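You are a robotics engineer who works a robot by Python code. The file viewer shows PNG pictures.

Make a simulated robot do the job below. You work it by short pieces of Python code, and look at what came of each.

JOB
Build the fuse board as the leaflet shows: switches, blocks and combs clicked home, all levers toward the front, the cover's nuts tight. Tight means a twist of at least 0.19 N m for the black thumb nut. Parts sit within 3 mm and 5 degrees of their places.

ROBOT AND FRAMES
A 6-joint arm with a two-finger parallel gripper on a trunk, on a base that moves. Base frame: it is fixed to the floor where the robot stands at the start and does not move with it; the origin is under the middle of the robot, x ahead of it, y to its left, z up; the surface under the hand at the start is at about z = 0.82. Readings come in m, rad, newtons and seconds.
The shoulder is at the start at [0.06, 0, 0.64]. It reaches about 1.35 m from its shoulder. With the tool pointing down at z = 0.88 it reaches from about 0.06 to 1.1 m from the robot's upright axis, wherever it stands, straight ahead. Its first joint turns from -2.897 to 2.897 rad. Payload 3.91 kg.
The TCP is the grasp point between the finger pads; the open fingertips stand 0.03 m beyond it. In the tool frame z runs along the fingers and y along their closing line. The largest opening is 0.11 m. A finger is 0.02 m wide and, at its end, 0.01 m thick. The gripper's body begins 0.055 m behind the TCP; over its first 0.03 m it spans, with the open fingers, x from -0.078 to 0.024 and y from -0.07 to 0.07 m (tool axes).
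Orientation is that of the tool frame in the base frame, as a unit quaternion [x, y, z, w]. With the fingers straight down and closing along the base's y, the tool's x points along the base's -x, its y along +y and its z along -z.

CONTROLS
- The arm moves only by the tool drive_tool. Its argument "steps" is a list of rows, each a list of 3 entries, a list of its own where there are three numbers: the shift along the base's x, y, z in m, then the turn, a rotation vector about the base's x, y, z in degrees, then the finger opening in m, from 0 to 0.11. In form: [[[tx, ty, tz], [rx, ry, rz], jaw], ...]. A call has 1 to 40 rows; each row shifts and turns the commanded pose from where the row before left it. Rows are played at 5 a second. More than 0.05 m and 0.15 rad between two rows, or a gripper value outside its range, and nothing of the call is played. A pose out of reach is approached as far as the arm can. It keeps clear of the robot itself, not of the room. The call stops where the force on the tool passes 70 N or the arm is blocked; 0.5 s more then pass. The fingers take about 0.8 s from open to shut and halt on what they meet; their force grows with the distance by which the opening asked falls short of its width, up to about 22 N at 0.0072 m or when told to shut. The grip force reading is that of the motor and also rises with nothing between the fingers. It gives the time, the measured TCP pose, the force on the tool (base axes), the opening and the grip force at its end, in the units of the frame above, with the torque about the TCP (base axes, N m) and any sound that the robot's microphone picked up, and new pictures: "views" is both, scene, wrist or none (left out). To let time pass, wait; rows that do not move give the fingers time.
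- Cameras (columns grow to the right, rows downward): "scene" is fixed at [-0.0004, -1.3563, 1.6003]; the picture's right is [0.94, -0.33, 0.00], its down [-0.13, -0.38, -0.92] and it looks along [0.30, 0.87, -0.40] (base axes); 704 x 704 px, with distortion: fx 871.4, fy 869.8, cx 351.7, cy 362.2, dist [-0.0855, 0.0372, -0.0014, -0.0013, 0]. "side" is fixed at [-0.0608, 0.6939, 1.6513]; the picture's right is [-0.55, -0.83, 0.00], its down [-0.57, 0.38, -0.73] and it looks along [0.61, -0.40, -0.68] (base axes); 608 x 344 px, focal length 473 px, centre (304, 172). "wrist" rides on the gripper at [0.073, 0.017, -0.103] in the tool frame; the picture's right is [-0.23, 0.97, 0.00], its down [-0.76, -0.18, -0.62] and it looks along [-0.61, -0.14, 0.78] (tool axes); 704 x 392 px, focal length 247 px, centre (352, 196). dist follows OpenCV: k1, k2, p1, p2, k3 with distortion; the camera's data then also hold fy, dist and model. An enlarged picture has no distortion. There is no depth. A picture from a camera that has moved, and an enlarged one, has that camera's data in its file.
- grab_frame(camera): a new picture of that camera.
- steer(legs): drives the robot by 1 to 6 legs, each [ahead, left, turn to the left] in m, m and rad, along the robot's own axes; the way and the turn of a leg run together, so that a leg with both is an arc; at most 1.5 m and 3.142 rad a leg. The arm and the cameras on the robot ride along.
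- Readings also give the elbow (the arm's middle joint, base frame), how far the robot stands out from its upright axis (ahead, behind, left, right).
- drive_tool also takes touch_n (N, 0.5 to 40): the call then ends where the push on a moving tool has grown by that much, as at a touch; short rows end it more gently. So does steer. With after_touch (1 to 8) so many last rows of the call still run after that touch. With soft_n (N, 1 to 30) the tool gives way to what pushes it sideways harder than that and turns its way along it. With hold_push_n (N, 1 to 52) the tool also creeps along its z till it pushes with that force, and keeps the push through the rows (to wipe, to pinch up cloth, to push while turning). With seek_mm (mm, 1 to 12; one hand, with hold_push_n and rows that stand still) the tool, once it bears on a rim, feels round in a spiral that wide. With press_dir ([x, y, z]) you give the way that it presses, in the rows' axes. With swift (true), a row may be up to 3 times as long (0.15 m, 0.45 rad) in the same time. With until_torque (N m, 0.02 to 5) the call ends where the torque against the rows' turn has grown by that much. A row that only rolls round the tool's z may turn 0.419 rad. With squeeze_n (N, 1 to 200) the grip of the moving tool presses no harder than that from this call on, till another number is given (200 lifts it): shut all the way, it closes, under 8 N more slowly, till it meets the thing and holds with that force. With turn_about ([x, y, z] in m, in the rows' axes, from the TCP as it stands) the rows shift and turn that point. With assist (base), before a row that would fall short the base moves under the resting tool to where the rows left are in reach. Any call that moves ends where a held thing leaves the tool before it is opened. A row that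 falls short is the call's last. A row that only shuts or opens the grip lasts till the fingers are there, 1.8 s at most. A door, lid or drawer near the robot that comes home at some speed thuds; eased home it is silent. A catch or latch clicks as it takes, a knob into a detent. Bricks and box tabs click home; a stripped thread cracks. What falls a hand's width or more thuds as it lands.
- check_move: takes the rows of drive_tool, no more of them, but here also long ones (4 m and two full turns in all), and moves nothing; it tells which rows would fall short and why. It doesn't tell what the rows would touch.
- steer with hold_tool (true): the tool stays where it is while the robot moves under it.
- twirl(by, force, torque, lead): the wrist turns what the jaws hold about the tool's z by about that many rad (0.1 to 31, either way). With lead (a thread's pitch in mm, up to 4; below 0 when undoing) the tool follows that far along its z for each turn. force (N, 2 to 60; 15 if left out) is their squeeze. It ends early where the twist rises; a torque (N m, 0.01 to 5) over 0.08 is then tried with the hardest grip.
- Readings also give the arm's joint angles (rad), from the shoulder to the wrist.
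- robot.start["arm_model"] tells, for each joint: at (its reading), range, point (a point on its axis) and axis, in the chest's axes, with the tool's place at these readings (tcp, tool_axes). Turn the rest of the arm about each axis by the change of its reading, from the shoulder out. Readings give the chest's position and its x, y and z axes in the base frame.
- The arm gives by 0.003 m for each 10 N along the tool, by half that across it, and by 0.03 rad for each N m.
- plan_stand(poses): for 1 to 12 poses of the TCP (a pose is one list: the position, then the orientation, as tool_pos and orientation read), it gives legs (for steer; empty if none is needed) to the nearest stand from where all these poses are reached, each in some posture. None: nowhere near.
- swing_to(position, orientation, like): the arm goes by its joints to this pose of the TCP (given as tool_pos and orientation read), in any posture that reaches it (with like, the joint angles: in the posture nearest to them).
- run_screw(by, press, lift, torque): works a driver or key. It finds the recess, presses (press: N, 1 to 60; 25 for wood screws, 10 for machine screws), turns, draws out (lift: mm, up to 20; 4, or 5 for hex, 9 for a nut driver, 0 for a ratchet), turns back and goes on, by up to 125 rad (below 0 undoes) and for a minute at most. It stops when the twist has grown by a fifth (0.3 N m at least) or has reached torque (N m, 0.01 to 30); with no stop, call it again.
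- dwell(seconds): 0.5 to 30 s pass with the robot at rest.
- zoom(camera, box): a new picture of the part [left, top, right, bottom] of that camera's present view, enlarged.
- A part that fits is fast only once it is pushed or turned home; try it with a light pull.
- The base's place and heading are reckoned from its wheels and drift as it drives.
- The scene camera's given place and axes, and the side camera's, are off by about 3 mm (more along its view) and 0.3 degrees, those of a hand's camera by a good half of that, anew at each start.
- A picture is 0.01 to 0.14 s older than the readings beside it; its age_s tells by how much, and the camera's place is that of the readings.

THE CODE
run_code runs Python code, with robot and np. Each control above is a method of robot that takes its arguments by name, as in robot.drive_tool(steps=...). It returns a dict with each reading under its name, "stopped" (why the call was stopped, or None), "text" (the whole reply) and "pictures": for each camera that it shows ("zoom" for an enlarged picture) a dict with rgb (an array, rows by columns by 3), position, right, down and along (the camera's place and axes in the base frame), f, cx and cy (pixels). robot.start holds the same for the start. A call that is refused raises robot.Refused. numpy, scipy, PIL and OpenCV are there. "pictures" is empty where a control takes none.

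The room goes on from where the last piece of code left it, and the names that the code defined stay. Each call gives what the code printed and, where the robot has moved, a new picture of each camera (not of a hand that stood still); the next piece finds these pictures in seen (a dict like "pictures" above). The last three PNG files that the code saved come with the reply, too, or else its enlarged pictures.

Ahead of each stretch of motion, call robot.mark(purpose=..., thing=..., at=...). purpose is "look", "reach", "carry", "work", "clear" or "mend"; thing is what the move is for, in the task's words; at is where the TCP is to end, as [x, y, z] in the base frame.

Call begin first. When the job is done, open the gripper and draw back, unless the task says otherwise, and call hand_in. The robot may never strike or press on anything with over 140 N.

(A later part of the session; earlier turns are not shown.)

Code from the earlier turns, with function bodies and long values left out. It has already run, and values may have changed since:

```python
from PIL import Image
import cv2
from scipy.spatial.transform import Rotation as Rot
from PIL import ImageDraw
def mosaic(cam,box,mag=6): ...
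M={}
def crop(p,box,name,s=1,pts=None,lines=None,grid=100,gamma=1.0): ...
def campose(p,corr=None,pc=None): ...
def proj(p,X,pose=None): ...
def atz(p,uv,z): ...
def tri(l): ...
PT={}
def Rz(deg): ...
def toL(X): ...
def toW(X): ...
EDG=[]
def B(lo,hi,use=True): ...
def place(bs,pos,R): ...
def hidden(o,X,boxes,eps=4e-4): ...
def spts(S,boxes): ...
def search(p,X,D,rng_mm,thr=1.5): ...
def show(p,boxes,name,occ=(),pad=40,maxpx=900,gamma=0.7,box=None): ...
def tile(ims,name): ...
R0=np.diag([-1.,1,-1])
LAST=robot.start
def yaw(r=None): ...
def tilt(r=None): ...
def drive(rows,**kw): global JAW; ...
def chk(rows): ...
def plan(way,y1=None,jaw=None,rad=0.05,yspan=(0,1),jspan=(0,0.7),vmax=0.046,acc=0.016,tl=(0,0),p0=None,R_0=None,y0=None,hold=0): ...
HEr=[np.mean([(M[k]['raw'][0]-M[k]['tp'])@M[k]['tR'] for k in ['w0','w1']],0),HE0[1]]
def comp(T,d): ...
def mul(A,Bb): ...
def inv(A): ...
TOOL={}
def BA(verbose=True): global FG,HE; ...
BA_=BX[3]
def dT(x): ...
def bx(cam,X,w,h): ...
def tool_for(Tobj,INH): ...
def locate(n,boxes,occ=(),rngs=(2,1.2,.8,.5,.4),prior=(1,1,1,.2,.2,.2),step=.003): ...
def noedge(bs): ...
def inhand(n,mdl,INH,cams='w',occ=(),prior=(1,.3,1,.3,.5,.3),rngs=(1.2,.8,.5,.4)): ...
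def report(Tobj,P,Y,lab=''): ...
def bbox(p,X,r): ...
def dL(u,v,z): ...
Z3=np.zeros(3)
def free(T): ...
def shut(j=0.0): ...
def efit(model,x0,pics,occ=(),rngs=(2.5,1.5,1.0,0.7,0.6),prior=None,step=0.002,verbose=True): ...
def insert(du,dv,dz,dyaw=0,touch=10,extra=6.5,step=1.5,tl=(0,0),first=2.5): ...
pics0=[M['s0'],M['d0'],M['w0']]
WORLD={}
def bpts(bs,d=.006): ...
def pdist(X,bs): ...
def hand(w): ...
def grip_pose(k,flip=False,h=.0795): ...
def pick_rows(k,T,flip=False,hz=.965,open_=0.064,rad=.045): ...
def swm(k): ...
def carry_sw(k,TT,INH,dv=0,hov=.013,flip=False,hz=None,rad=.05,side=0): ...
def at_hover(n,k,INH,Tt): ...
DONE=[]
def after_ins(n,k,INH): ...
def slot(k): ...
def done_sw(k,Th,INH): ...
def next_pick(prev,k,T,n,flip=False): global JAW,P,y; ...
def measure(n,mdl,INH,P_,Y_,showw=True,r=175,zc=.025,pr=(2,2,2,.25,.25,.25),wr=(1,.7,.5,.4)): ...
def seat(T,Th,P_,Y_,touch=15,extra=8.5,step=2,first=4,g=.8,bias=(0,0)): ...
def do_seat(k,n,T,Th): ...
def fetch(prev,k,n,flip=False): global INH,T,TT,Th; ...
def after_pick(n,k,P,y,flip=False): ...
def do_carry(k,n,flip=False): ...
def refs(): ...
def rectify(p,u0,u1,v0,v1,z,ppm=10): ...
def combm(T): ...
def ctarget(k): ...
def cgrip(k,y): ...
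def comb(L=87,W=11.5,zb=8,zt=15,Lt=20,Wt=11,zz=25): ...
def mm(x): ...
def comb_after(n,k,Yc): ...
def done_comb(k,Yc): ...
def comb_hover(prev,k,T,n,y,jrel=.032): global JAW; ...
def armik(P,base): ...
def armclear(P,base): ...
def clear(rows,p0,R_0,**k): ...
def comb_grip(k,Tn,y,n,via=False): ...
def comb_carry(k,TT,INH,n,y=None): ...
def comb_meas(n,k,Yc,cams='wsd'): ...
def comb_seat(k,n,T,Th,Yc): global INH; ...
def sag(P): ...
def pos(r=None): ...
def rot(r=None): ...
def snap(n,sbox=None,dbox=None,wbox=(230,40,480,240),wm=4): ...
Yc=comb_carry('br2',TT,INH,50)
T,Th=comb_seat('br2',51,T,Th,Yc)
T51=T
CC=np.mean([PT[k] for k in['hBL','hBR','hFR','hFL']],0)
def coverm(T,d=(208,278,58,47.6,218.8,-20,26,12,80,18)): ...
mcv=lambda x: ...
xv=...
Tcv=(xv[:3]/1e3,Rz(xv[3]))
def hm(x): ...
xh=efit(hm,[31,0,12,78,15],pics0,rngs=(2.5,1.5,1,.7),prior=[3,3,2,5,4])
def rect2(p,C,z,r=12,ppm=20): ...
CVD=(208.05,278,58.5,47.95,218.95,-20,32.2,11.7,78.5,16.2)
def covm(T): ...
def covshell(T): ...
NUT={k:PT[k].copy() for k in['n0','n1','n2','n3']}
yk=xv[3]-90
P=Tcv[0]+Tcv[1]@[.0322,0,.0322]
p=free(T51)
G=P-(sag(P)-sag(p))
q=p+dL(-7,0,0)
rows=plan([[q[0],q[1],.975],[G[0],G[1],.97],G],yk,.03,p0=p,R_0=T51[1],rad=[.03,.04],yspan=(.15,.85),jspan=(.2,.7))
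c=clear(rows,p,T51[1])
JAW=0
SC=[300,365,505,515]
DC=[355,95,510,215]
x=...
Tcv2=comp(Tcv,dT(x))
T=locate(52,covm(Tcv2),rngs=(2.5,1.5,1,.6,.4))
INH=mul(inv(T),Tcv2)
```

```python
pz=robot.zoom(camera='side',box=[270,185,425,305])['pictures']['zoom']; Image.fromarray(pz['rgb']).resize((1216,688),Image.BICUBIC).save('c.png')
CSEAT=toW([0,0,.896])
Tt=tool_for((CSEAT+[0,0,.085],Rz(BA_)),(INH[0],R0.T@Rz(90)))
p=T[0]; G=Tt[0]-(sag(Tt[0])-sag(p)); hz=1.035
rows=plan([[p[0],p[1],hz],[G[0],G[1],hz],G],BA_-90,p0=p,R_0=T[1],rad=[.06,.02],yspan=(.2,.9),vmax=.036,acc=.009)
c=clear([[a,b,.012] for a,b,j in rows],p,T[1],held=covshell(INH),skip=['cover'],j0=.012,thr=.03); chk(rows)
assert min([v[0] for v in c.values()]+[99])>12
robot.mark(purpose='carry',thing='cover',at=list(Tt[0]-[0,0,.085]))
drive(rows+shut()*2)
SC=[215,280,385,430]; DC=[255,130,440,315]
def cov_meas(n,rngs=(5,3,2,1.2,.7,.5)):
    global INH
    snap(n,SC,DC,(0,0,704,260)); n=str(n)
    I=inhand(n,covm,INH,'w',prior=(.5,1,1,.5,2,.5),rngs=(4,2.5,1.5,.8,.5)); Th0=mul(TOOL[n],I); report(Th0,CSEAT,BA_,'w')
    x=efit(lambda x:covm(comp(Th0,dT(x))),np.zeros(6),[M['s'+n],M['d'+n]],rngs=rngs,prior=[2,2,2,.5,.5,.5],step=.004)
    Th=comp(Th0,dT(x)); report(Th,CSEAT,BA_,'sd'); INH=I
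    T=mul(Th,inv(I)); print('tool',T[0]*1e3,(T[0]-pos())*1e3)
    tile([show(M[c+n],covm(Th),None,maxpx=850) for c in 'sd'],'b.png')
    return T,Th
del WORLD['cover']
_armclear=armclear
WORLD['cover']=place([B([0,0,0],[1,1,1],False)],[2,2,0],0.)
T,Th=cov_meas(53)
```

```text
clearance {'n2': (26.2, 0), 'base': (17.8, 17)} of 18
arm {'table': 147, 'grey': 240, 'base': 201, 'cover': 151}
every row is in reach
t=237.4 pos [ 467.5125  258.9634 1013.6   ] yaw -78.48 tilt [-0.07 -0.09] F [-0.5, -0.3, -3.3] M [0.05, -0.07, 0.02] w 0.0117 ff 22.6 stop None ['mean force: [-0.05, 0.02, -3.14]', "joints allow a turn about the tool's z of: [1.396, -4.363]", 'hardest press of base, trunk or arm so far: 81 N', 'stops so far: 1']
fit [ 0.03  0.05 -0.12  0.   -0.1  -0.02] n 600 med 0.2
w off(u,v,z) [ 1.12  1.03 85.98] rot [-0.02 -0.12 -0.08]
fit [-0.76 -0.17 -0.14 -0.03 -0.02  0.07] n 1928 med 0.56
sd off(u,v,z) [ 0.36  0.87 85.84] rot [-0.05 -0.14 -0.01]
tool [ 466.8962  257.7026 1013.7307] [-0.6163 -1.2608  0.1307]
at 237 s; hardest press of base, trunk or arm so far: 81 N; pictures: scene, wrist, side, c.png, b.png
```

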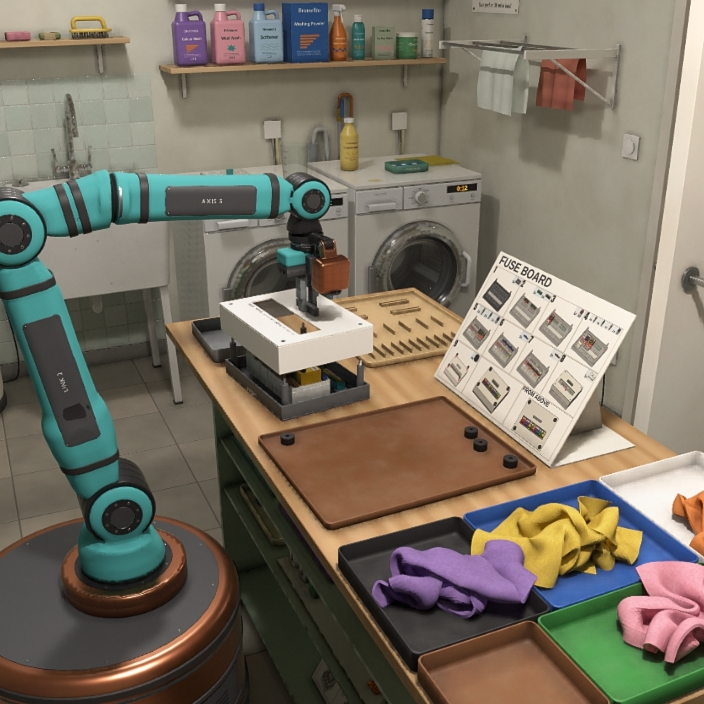

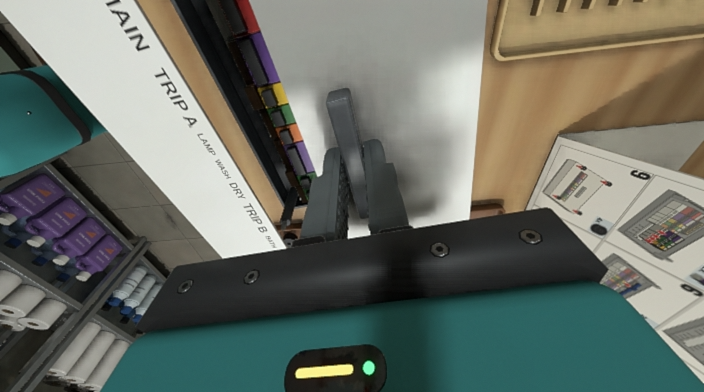

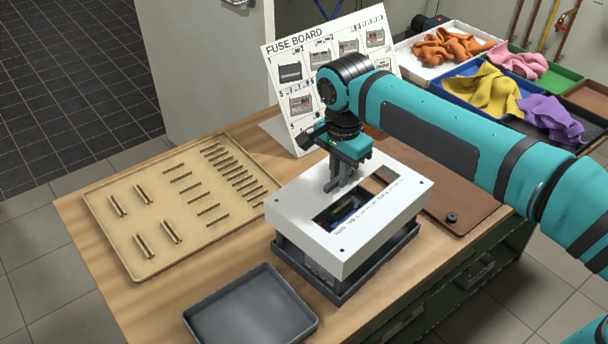

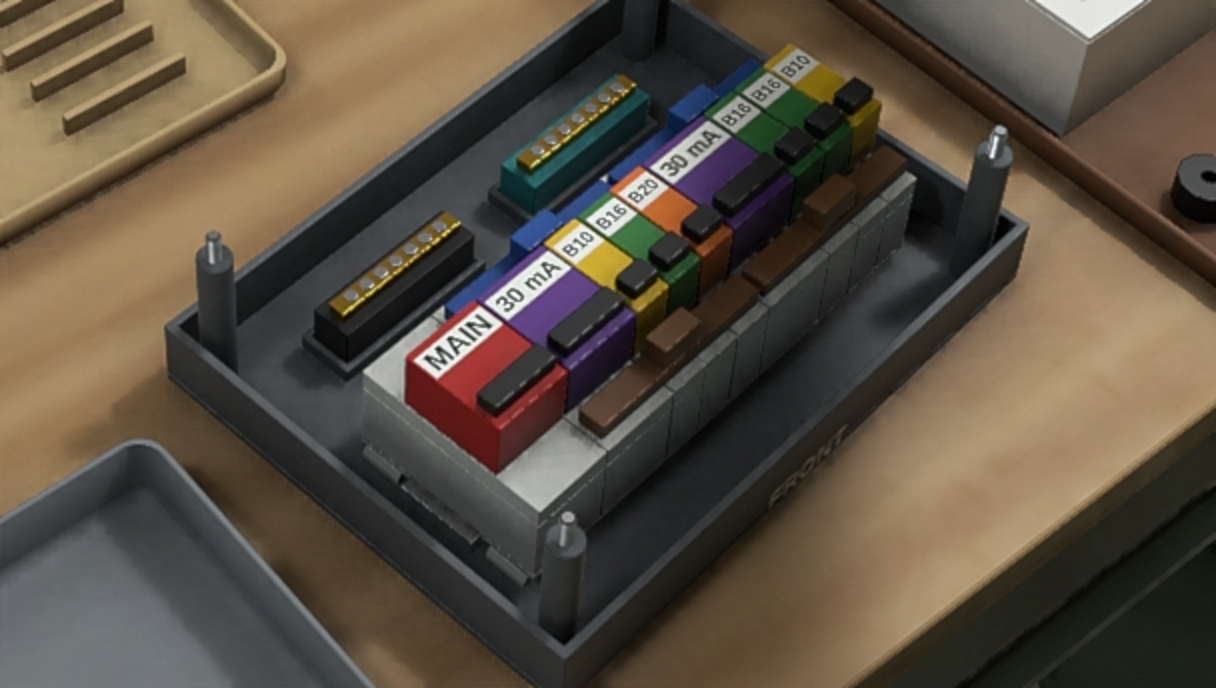

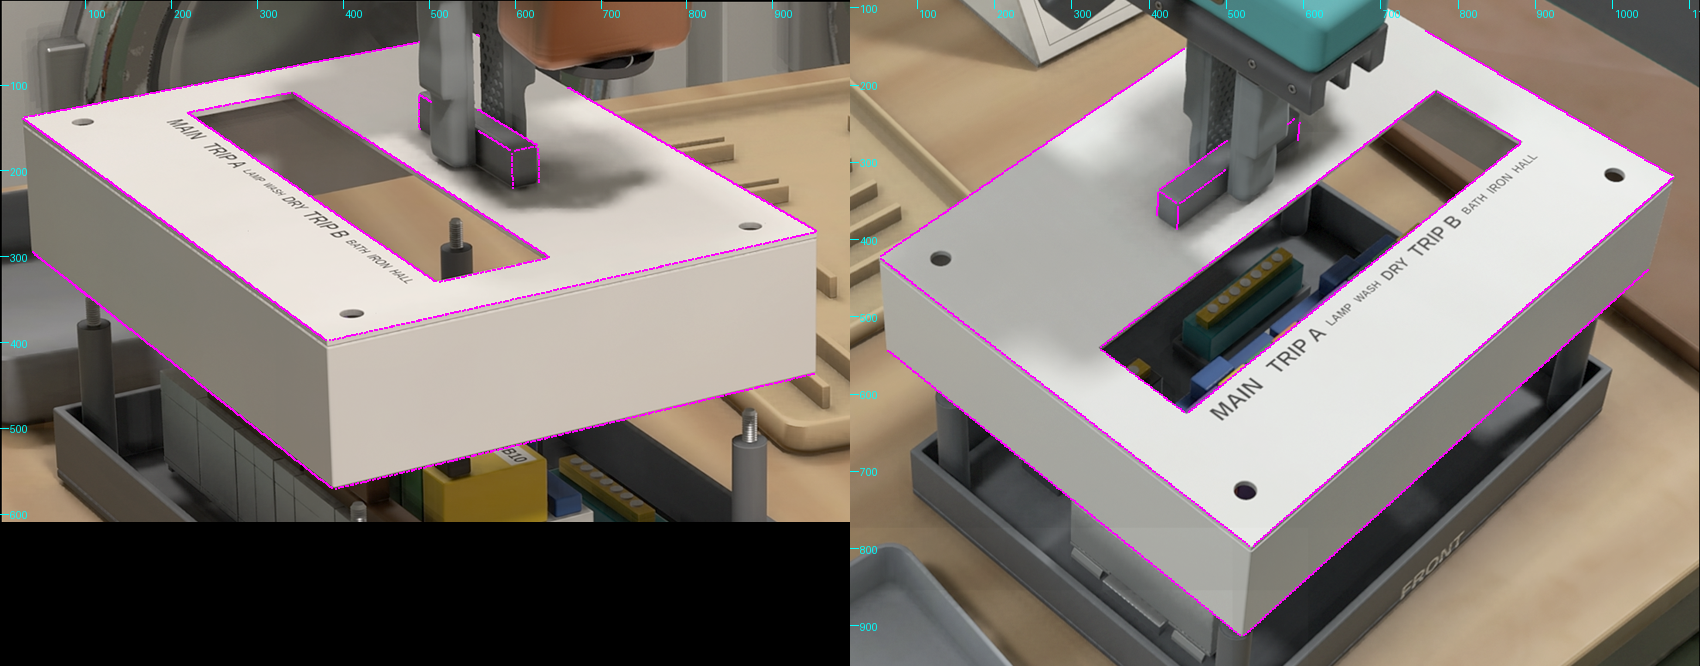

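```python
d=CSEAT+[0,0,.022]-Th[0]
rows=plan([pos()+d],yaw(),acc=.008,tl=(tilt()[0],tilt()[1]))
rows=[[a,Z3,j] for a,b,j in rows]
drive(rows)
T,Th=cov_meas(54,rngs=(2.5,1.5,1,.7,.5))
```

```text
t=239.1 pos [467.3037 256.4641 949.9   ] yaw -78.48 tilt [-0.07 -0.09] F [-0.4, 0.2, -4.0] M [-0.01, -0.11, 0.02] w 0.0117 ff 22.1 stop None ["joints allow a turn about the tool's z of: [1.571, -4.363]", 'hardest press of base, trunk or arm so far: 81 N', 'stops so far: 1']
fit [ 0.   -0.   -0.02 -0.01  0.   -0.  ] n 599 med 0.17
w off(u,v,z) [ 0.11 -0.73 22.08] rot [ 0.01 -0.1  -0.06]
fit [-0.57 -0.38 -0.51 -0.07 -0.01  0.05] n 1913 med 0.45
sd off(u,v,z) [-0.46 -1.11 21.56] rot [-0.06 -0.11 -0.01]
tool [466.5044 255.6059 949.4587] [-0.7993 -0.8582 -0.4413]
at 239 s; hardest press of base, trunk or arm so far: 81 N; pictures: scene, wrist, side, b.png
```

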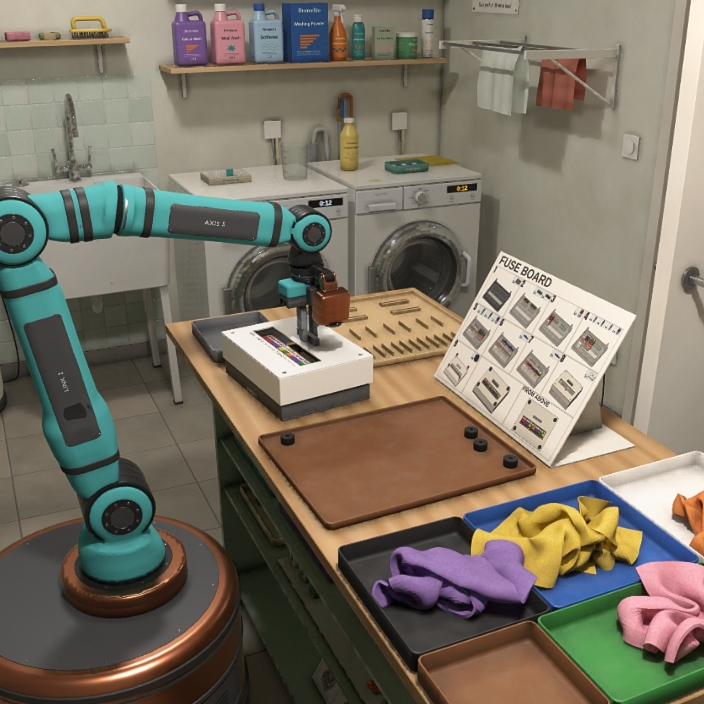

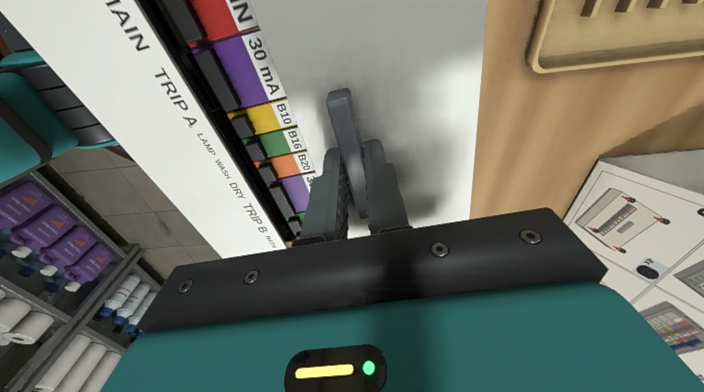

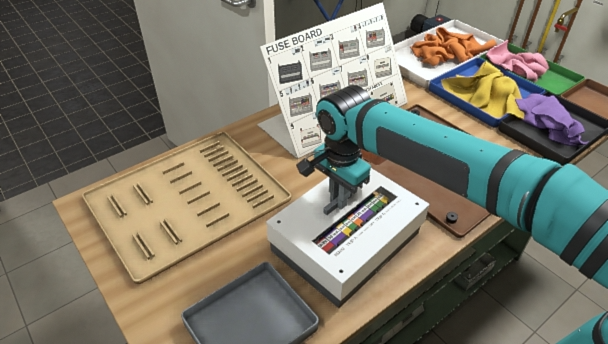

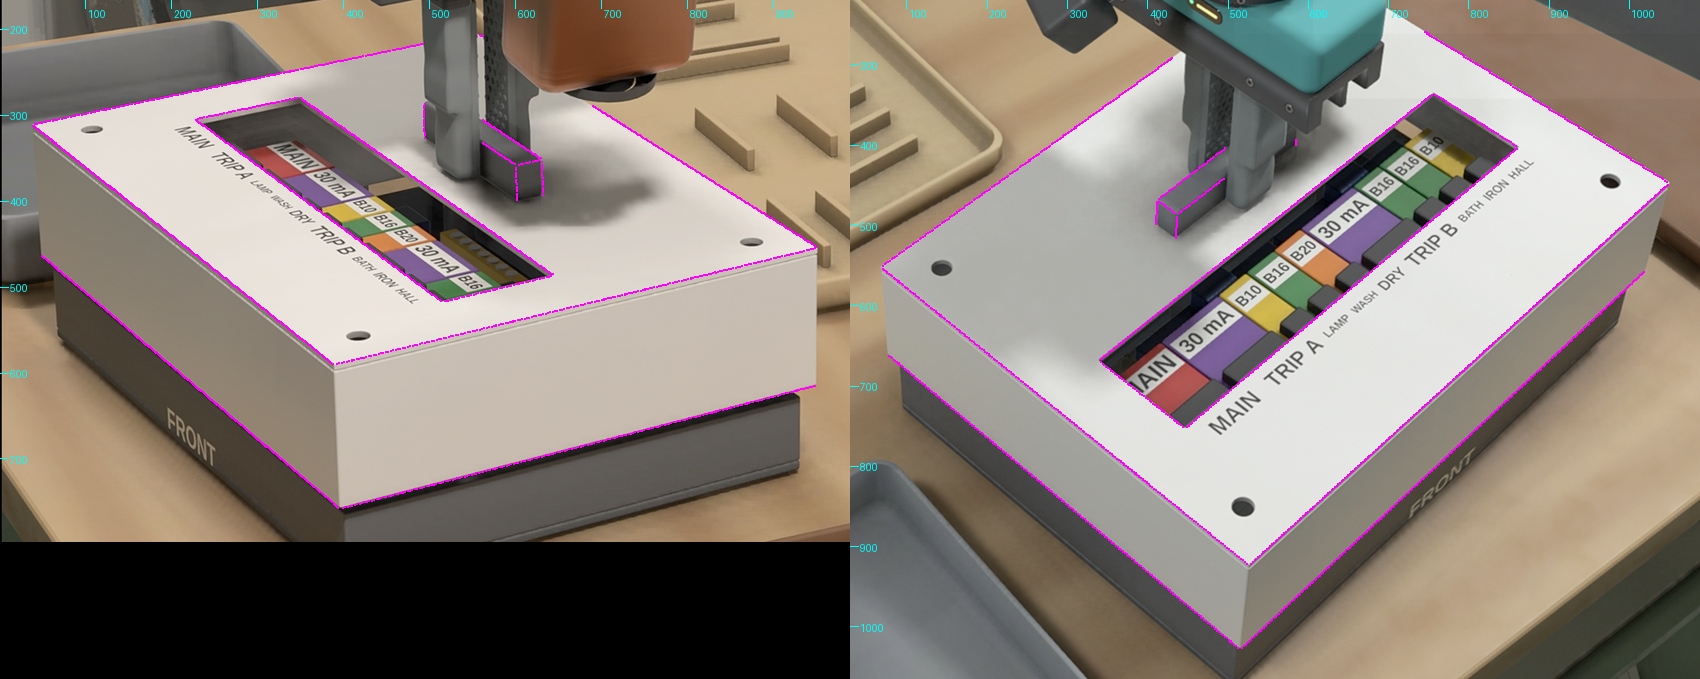

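```python
r=insert(.4,.95,-21.6,0,touch=8,extra=5,step=2,first=3)
T,Th=cov_meas(55,rngs=(2.5,1.5,1,.7,.5))
def studs_view(n,z=.896):
    ims=[]
    for k in['sFL','sFR','sBL','sBR']:
        for c in 'sd': ims.append(crop(M[c+str(n)],bbox(M[c+str(n)],PT[k]-[0,0,.006],35),None,s=3,grid=0))
    tile(ims,'a.png')
studs_view(55)
```

```text
t=242.6 pos [467.2096 258.1645 928.4   ] yaw -78.48 tilt [-0.07 -0.09] F [0.1, -0.1, -1.3] M [0.2, 0.04, 0.04] w 0.0117 ff 22.6 stop stopped in row 14: the force on the tool changed by as much as was asked; the commanded pose now lies on the row's line, as far along as the tool got ["joints allow a turn about the tool's z of: [1.571, -4.363]", 'hardest press of base, trunk or arm so far: 81 N', 'stops so far: 1', "stopped in row 14: the force on the tool changed by as much as was asked; the commanded pose now lies on the row's line, as far along as the tool got"]
fit [-0.   -0.11 -0.01  0.05  0.05  0.04] n 465 med 0.16
w off(u,v,z) [1.37 1.09 0.53] rot [ 0.05 -0.04 -0.04]
fit [-0.98 -0.29 -0.59 -0.06  0.06  0.09] n 1885 med 0.53
sd off(u,v,z) [ 0.39  0.81 -0.05] rot [-0.01  0.02  0.05]
tool [466.9832 257.7777 927.8059] [-0.2265 -0.3868 -0.5941]
at 243 s; hardest press of base, trunk or arm so far: 81 N; pictures: scene, wrist, side, b.png, a.png
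```

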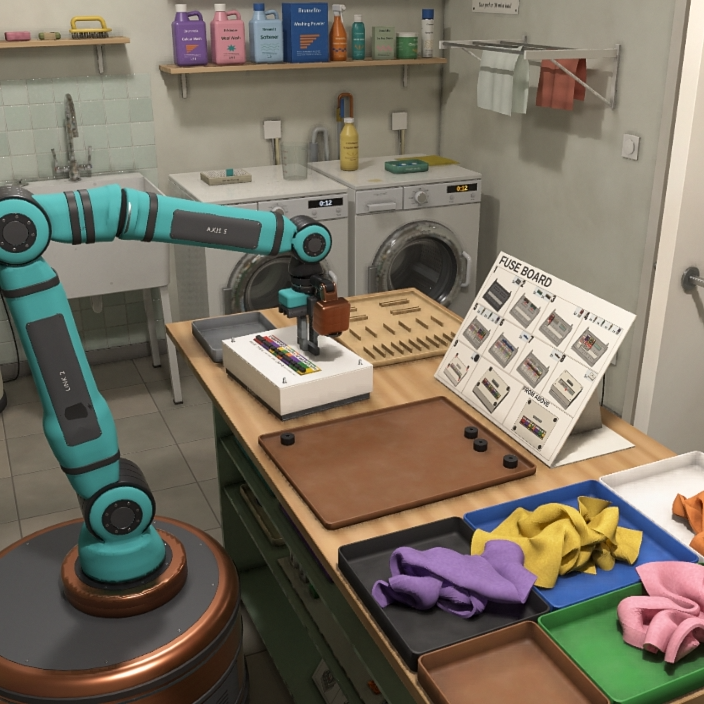

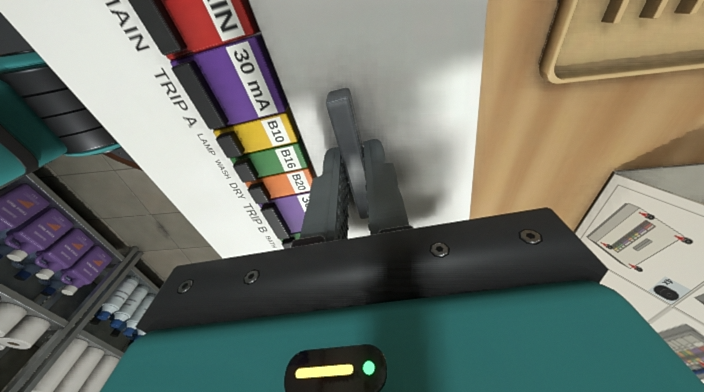

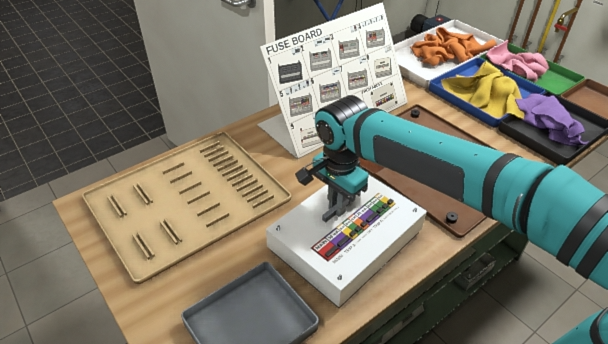

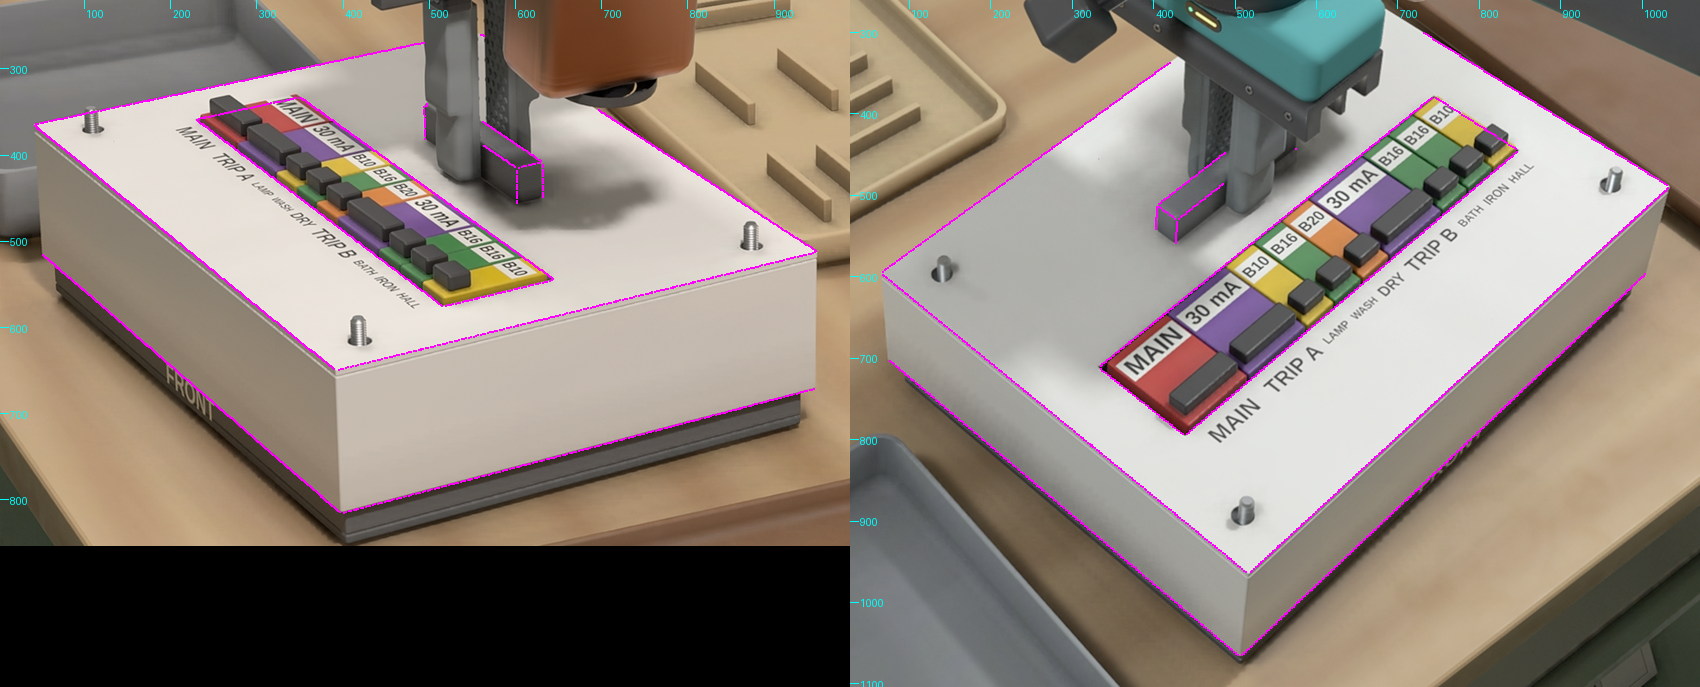

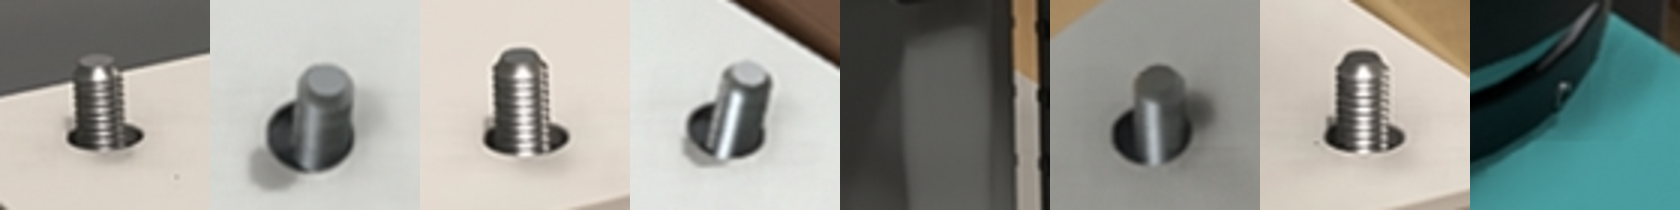

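```python
TCOV=Th; T55=T
WORLD['cover']=covm(TCOV); DONE.append('cover')
def nutm(T,AF=24.9,H=14,bore=3.55):
    s=AF*np.tan(np.radians(15)); bs=[]; e=.01
    for i in range(6): bs+=place([B([-AF/2,-s/2,-H],[AF/2,s/2,0],False)],Z3,30.*i)
    for i in range(12):
        sb=2*bore*np.tan(np.radians(15))
        bs+=place([B([AF/2-e,-s/2,-e],[AF/2+e,s/2,e],'toponly'),B([AF/2-e,-s/2,-H-e],[AF/2+e,s/2,-H+e],'toponly'),B([AF/2-e,s/2-e,-H],[AF/2+e,s/2+e,0],'vert')],Z3,30.*i)
    return place(bs,T[0],T[1])
def samples(p,boxes,occ=(),step=0.002):
    o,R=campose(p); S=[]
    for bi,b in enumerate(boxes):
        if not b['use']: continue
        oo=(o-b['c'])@b['R']; thin=np.sort(b['h'])[1]<1.5e-4
        for ax,i,si,j,sj in EDG:
            if thin:
                if ax!=np.argmax(b['h']) or si<0 or sj<0: continue
            else:
                if b['use']=='top' and not(ax==2 or sj==1): continue
                if b['use']=='toponly' and not(ax!=2 and sj==1): continue
                if not(oo[i]*si>b['h'][i] or oo[j]*sj>b['h'][j]): continue
            L=2*b['h'][ax]; n=int((L-0.002)/step)
            if n<1: continue
            for t in (np.linspace(-1,1,n+1)*(1-0.0012/b['h'][ax])):
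                u=np.zeros(3); u[ax]=t; u[i]=si; u[j]=sj; S.append((bi,ax,*u))
    S=np.array(S); X,D=spts(S,boxes)
    ok=~hidden(o,X,list(boxes)+list(occ),eps=3e-4)
    ok&=((X-o)@R[:,2])>0.02
    uv=proj(p,X); H,W=p['rgb'].shape[:2]; ok&=(uv[:,0]>12)&(uv[:,0]<W-12)&(uv[:,1]>12)&(uv[:,1]<H-12)
    return S[ok]
M['s55b']=mosaic('scene',[270,400,530,480]); M['d55b']=mosaic('side',[400,100,470,230])
NP={}
for k,pics in dict(n0=['s0','d0','w51','w50','s55b'],n1=['w0','w52','s55b','d0'],n2=['w0','w52','s55b'],n3=['w0','s0','d0']).items():
    best=None
    for a0 in(0,10,20):
        f=lambda x: nutm((np.array([x[0],x[1],839.])/1e3,Rz(x[2])))
        ps=[M[j] for j in pics]
        x=efit(f,[NUT[k][0]*1e3,NUT[k][1]*1e3,a0],ps,rngs=(1.2,.8,.5),prior=[1,1,15],step=.001,verbose=False)
        sc=0
        for p in ps:
            bxs=f(x); S=samples(p,bxs,p.get('occ',[]),.001)
            if len(S): X,D=spts(S,bxs); q,nn,ok,s_=search(p,X,D,.6); sc+=(np.exp(-.5*(((proj(p,X)-q)*nn).sum(1)/1.)**2)*ok).sum()
        if best is None or sc>best[0]: best=(sc,x)
    NP[k]=best[1]; print(k,best)
def nutT(k): return (np.array([NP[k][0],NP[k][1],839.])/1e3,Rz(NP[k][2]))
for k in NP: WORLD[k]=nutm(nutT(k))
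tile([show(M[p],WORLD[k],None,maxpx=400,pad=15,gamma=.5) for k,p in[('n0','w51'),('n1','w52'),('n2','w52'),('n3','w0'),('n3','s0')]],'a.png')
STUD={k:toW([a*.085,b*.1213,.9061]) for k,(a,b) in dict(FL=(-1,1),FR=(-1,-1),BL=(1,1),BR=(1,-1)).items()}
for k in STUD: print(k,STUD[k]*1e3,(PT['s'+k]-STUD[k])*1e3)
```

```text
n0 (np.float64(406.4987515016581), array([351.4181,  10.4153,  -2.0768]))
n1 (np.float64(328.10214696475555), array([679.5072, -78.8821,  -3.2738]))
n2 (np.float64(296.80651938909705), array([ 673.7419, -128.3806,    9.9336]))
n3 (np.float64(315.8900872772282), array([ 696.5635, -198.816 ,    3.3319]))
FL [327.4278 353.1322 906.1   ] [ 0.2953 -0.2277  0.0051]
FR [376.4652 115.5399 906.1   ] [0.1156 0.0868 0.0951]
BL [493.9187 387.4947 906.1   ] [ 0.4606  0.0717 -0.0102]
BR [542.9561 149.9024 906.1   ] [ 0.0993  0.0595 -0.055 ]
at 243 s; hardest press of base, trunk or arm so far: 81 N; pictures: a.png
```

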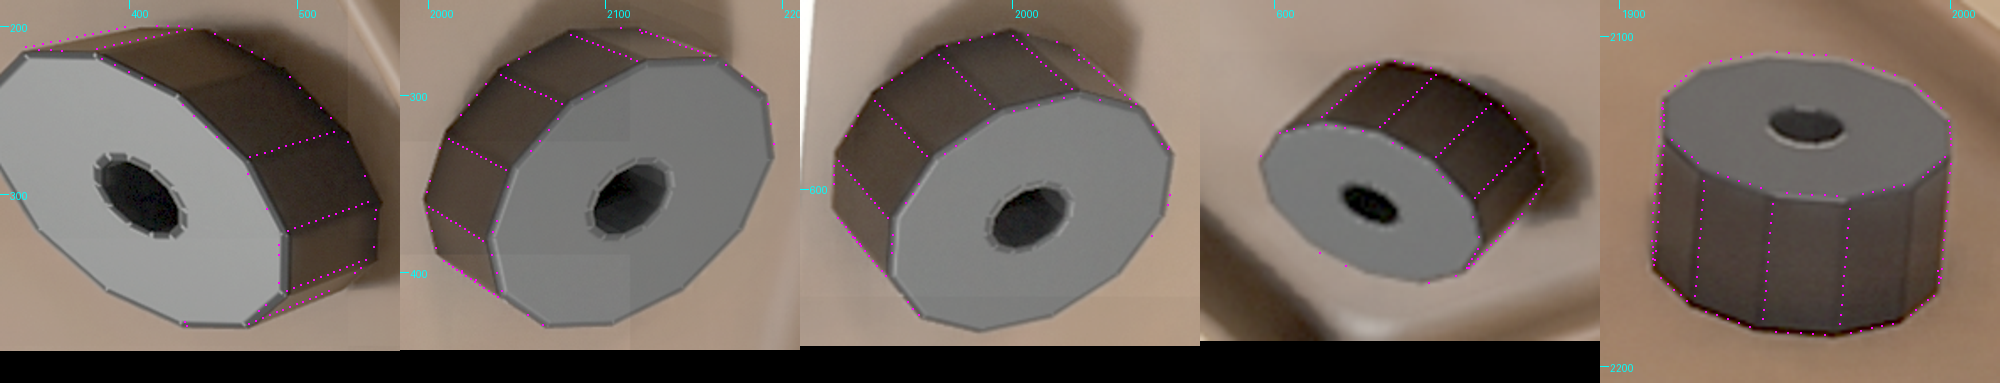

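```python
import inspect
print(pos(),yaw(),tilt(),JAW)
print(LAST['text'])
print(STUD, NP)
print(list(WORLD.keys()))
print(DONE.keys() if isinstance(DONE,dict) else DONE)
```

```text
[0.4672 0.2582 0.9284] -78.48217833922793 [-0.0727 -0.0886] 0.0
clock: 242.6
tool_pos: [0.4673, 0.2599, 0.9284]
orientation: [0.631, 0.776, 0.0, 0.001]
force: [0.1, -0.1, -1.3]
moment: [0.2, 0.04, 0.04]
grip_width: 0.0117
finger_force: 22.6
joint angles: [-0.091, -0.272, 0.0, 2.089, -0.002, 1.321, 1.457]
elbow: [-0.0756, 0.2093, 1.2248]
joints allow a turn about the tool's z of: [1.571, -4.363]
robot x, y, heading: [-0.0195, 0.2215, 0.005]
stands out: [0.547, 0.305, 0.305, 0.305]
chest position: [0.0407, 0.2212, 0.6385]
chest axes: [[1.0, 0.0018, -0.0018], [-0.0018, 1.0, -0.0001], [0.0018, 0.0001, 1.0]]
hardest press of base, trunk or arm so far: 81 N
stops so far: 1
stopped in row 14: the force on the tool changed by as much as was asked; the commanded pose now lies on the row's line, as far along as the tool got
{'FL': array([0.3274, 0.3531, 0.9061]), 'FR': array([0.3765, 0.1155, 0.9061]), 'BL': array([0.4939, 0.3875, 0.9061]), 'BR': array([0.543 , 0.1499, 0.9061])} {'n0': array([351.4181,  10.4153,  -2.0768]), 'n1': array([679.5072, -78.8821,  -3.2738]), 'n2': array([ 673.7419, -128.3806,    9.9336]), 'n3': array([ 696.5635, -198.816 ,    3.3319])}
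['base', 'blk', 'teal', 'red', 'p2', 'g1', 'g2', 'or', 'y1', 'y2', 'g3', 'p1', 'bl2', 'br1', 'br2', 'bl1', 'leaflet', 'n0', 'n1', 'n2', 'n3', 'cover']
['red', 'p1', 'y1', 'g1', 'or', 'p2', 'g2', 'g3', 'y2', 'bl1', 'bl2', 'br1', 'br2', 'cover']
at 243 s; hardest press of base, trunk or arm so far: 81 N; pictures: none, as the robot has not moved
```

```python
print(HE,HEr)
s=robot.grab_frame(camera='scene')['pictures']['scene']; Image.fromarray(s['rgb']).save('s.png')
d=robot.grab_frame(camera='side')['pictures']['side']; Image.fromarray(d['rgb']).resize((1216,688)).save('d.png')
```

```text
(array([ 0.0752,  0.0151, -0.104 ]), array([[-0.2269, -0.7622, -0.6063],
       [ 0.9739, -0.178 , -0.1407],
       [-0.0007, -0.6224,  0.7827]])) [array([ 0.0722,  0.0159, -0.1028]), array([[-0.2261, -0.7624, -0.6063],
       [ 0.9741, -0.1772, -0.1405],
       [-0.0003, -0.6224,  0.7827]])]
at 243 s; hardest press of base, trunk or arm so far: 81 N; pictures: s.png, d.png
```

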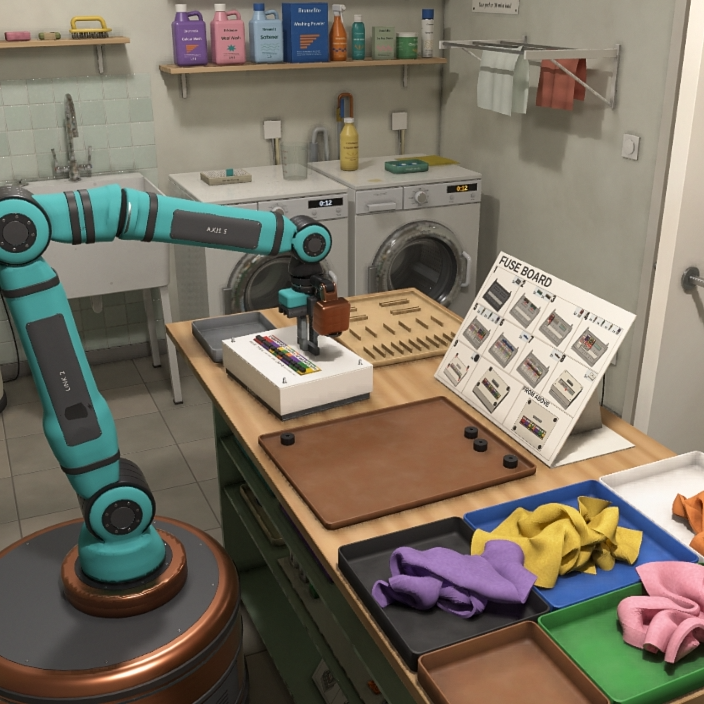

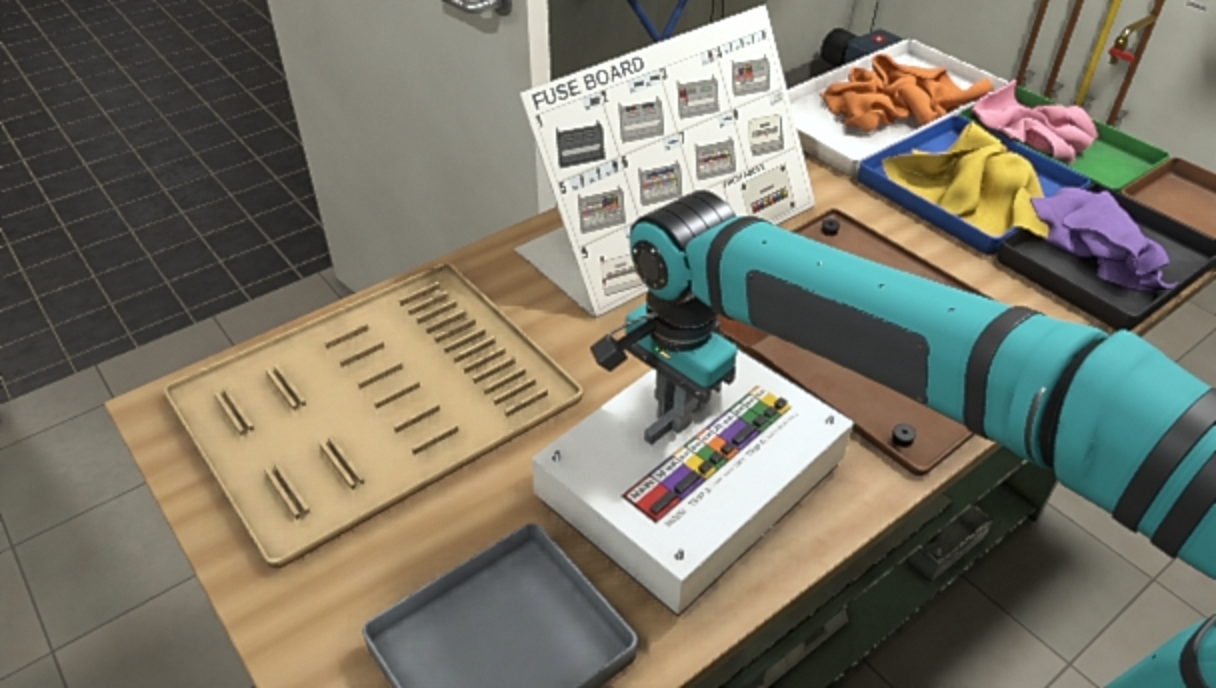

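```python
Tn=nutT('n0'); P=np.array([Tn[0][0],Tn[0][1],.880]); Y=NP['n0'][2]-30
p=pos()
way=[p+[0,0,.05],np.array([P[0],P[1],p[2]+.05]),P-(sag(P)-sag(p))]
JAW_=JAW; JAW=.032
rows=plan(way,Y,.044,rad=.04,yspan=(.12,.85),jspan=(.15,.7),hold=1)
JAW=JAW_
out=clear(rows,p,rot(),j0=.032,thr=.02)
chk(rows)
```

```text
clearance {'p2': (9.8, 0), 'g1': (4.8, 0), 'or': (4.7, 0), 'y1': (9.7, 0), 'bl1': (12.1, 0), 'cover': (5.0, 0), 'n0': (14.3, 11)} of 13
arm {'table': 185, 'grey': 259, 'base': 131, 'cover': 134}
every row is in reach
at 243 s; hardest press of base, trunk or arm so far: 81 N; pictures: scene, wrist, side
```

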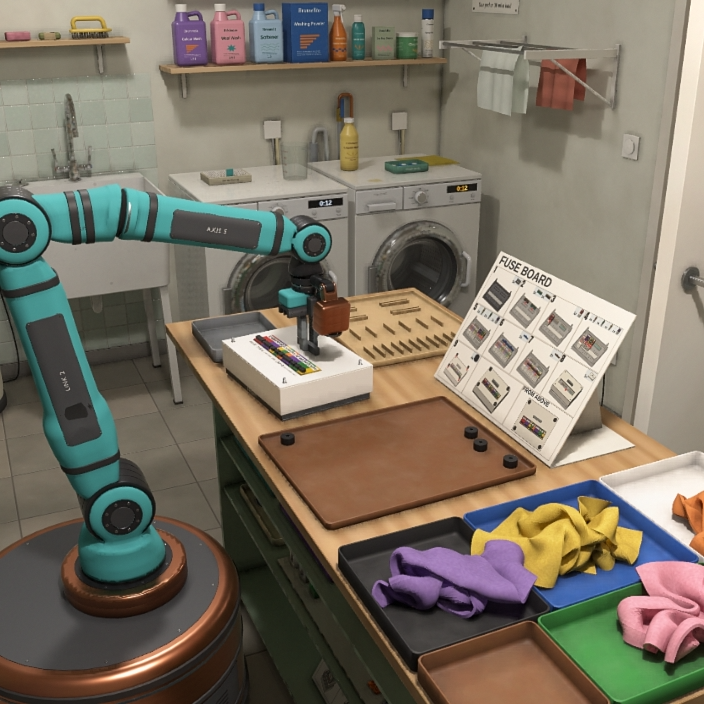

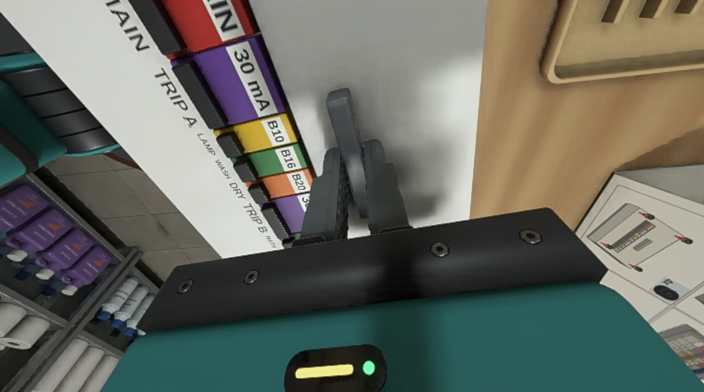

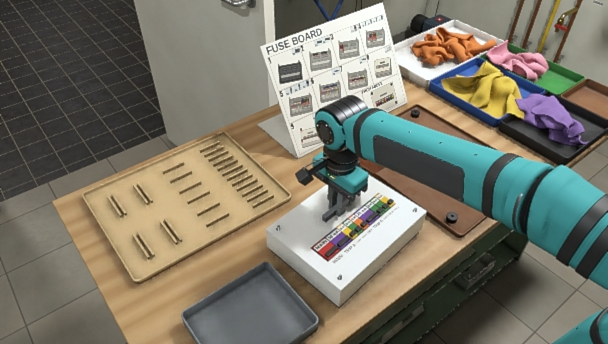

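```python
robot.mark(purpose='clear',thing='cover',at=[float(v) for v in p+[0,0,.05]])
drive(shut(.026))
robot.mark(purpose='reach',thing='black thumb nut',at=[float(P[0]),float(P[1]),.858])
p=pos(); way=[p+[0,0,.05],np.array([P[0],P[1],p[2]+.05]),P-(sag(P)-sag(p))]
rows=plan(way,Y,.044,rad=.04,yspan=(.12,.85),jspan=(.15,.7),hold=1)
drive(rows)
snap(56,sbox=bx('scene',Tn[0]+[0,0,.02],110,110),dbox=bx('side',Tn[0]+[0,0,.02],100,100))
ims=[show(M[c+'56'],nutm(Tn),None,maxpx=500,pad=60) for c in 'wsd']; tile(ims,'a.png')
```

```text
t=243.1 pos [466.7079 257.6662 928.6   ] yaw -78.48 tilt [-0.07 -0.09] F [-0.5, 0.0, 0.3] M [-0.05, -0.02, 0.0] w 0.0257 ff 0.1 stop None ['mean force: [-0.01, -0.01, -0.95]', "joints allow a turn about the tool's z of: [1.571, -4.363]", 'hardest press of base, trunk or arm so far: 81 N', 'stops so far: 1']
t=246.1 pos [352.0413  10.4645 878.3   ] yaw -32.05 tilt [-0.1  -0.33] F [0.2, 0.0, -0.3] M [0.01, 0.01, 0.0] w 0.0438 ff 0.0 stop None ["joints allow a turn about the tool's z of: [2.967, -2.967]", 'hardest press of base, trunk or arm so far: 81 N', 'stops so far: 1']
at 246 s; hardest press of base, trunk or arm so far: 81 N; pictures: scene, wrist, side, a.png
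```

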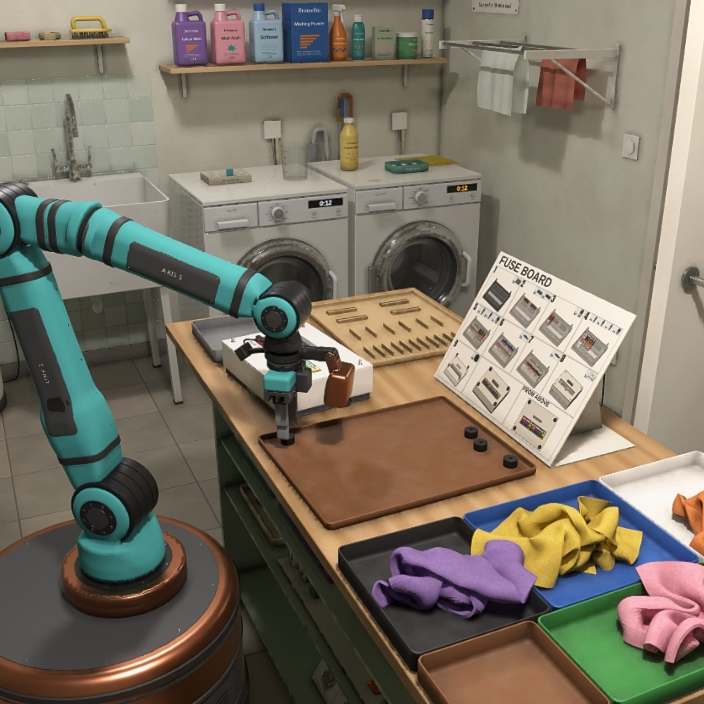

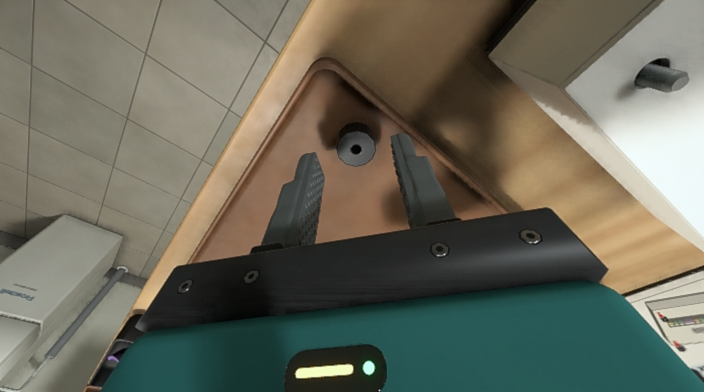

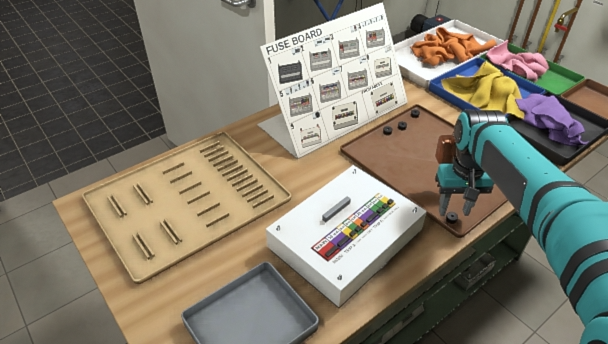

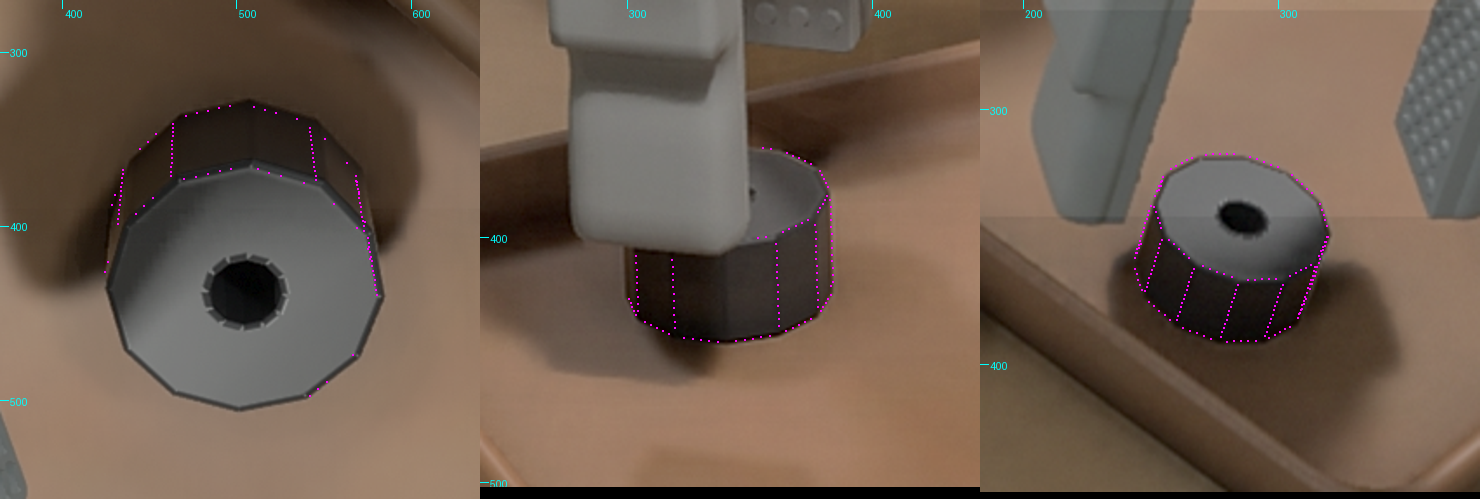

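```python
def nutpts(T,p,AF=24.9,H=14.):
    Rr=AF/2/np.cos(np.radians(15)); a=np.radians(15+30*np.arange(12))
    V=np.r_[np.c_[Rr*np.cos(a),Rr*np.sin(a),np.zeros(12)-.2],np.c_[Rr*np.cos(a),Rr*np.sin(a),np.zeros(12)-H+.2]]*1e-3
    uv=proj(p,T[0]+V@T[1].T)
    from scipy.spatial import ConvexHull
    h=ConvexHull(uv).vertices; L=[];D=[]
    for i,j in zip(h,np.roll(h,-1)):
        for t in (.25,.5,.75): L.append(V[i]*(1-t)+V[j]*t); D.append((V[j]-V[i])/np.linalg.norm(V[j]-V[i]))
    return np.array(L),np.array(D)
def borec(p,T,r=6,ppm=30):
    U,V=np.meshgrid(np.arange(-r,r,1/ppm),np.arange(-r,r,1/ppm))
    X=T[0]+np.stack([U,V,np.zeros_like(U)],-1)*1e-3@T[1].T; uv=proj(p,X).astype(np.float32)-.5
    g=cv2.remap(p['rgb'],uv[...,0],uv[...,1],cv2.INTER_CUBIC).astype(float).mean(-1)
    return U,V,g
p56=M['w56']
U,V,g=borec(p56,Tn)
Image.fromarray((255*(g/255)**.6).astype(np.uint8)).resize((720,720)).save('a.png')
lo=np.percentile(g,5); hi=np.median(g[np.hypot(U,V)>4.8]); 
for f in (.15,.25,.5):
    m=(g<lo+(hi-lo)*f)&(np.hypot(U,V)<5); print(f,U[m].mean(),V[m].mean(),np.sqrt(m.sum()/np.pi)/30)
```

```text
0.15 0.1466609510745095 0.7608927754915167 3.211423409074988
0.25 0.15687123000260075 0.7457032957426107 3.284597856012607
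0.5 0.05912041123628359 0.763789224085685 3.690928849675053
at 246 s; hardest press of base, trunk or arm so far: 81 N; pictures: a.png
```

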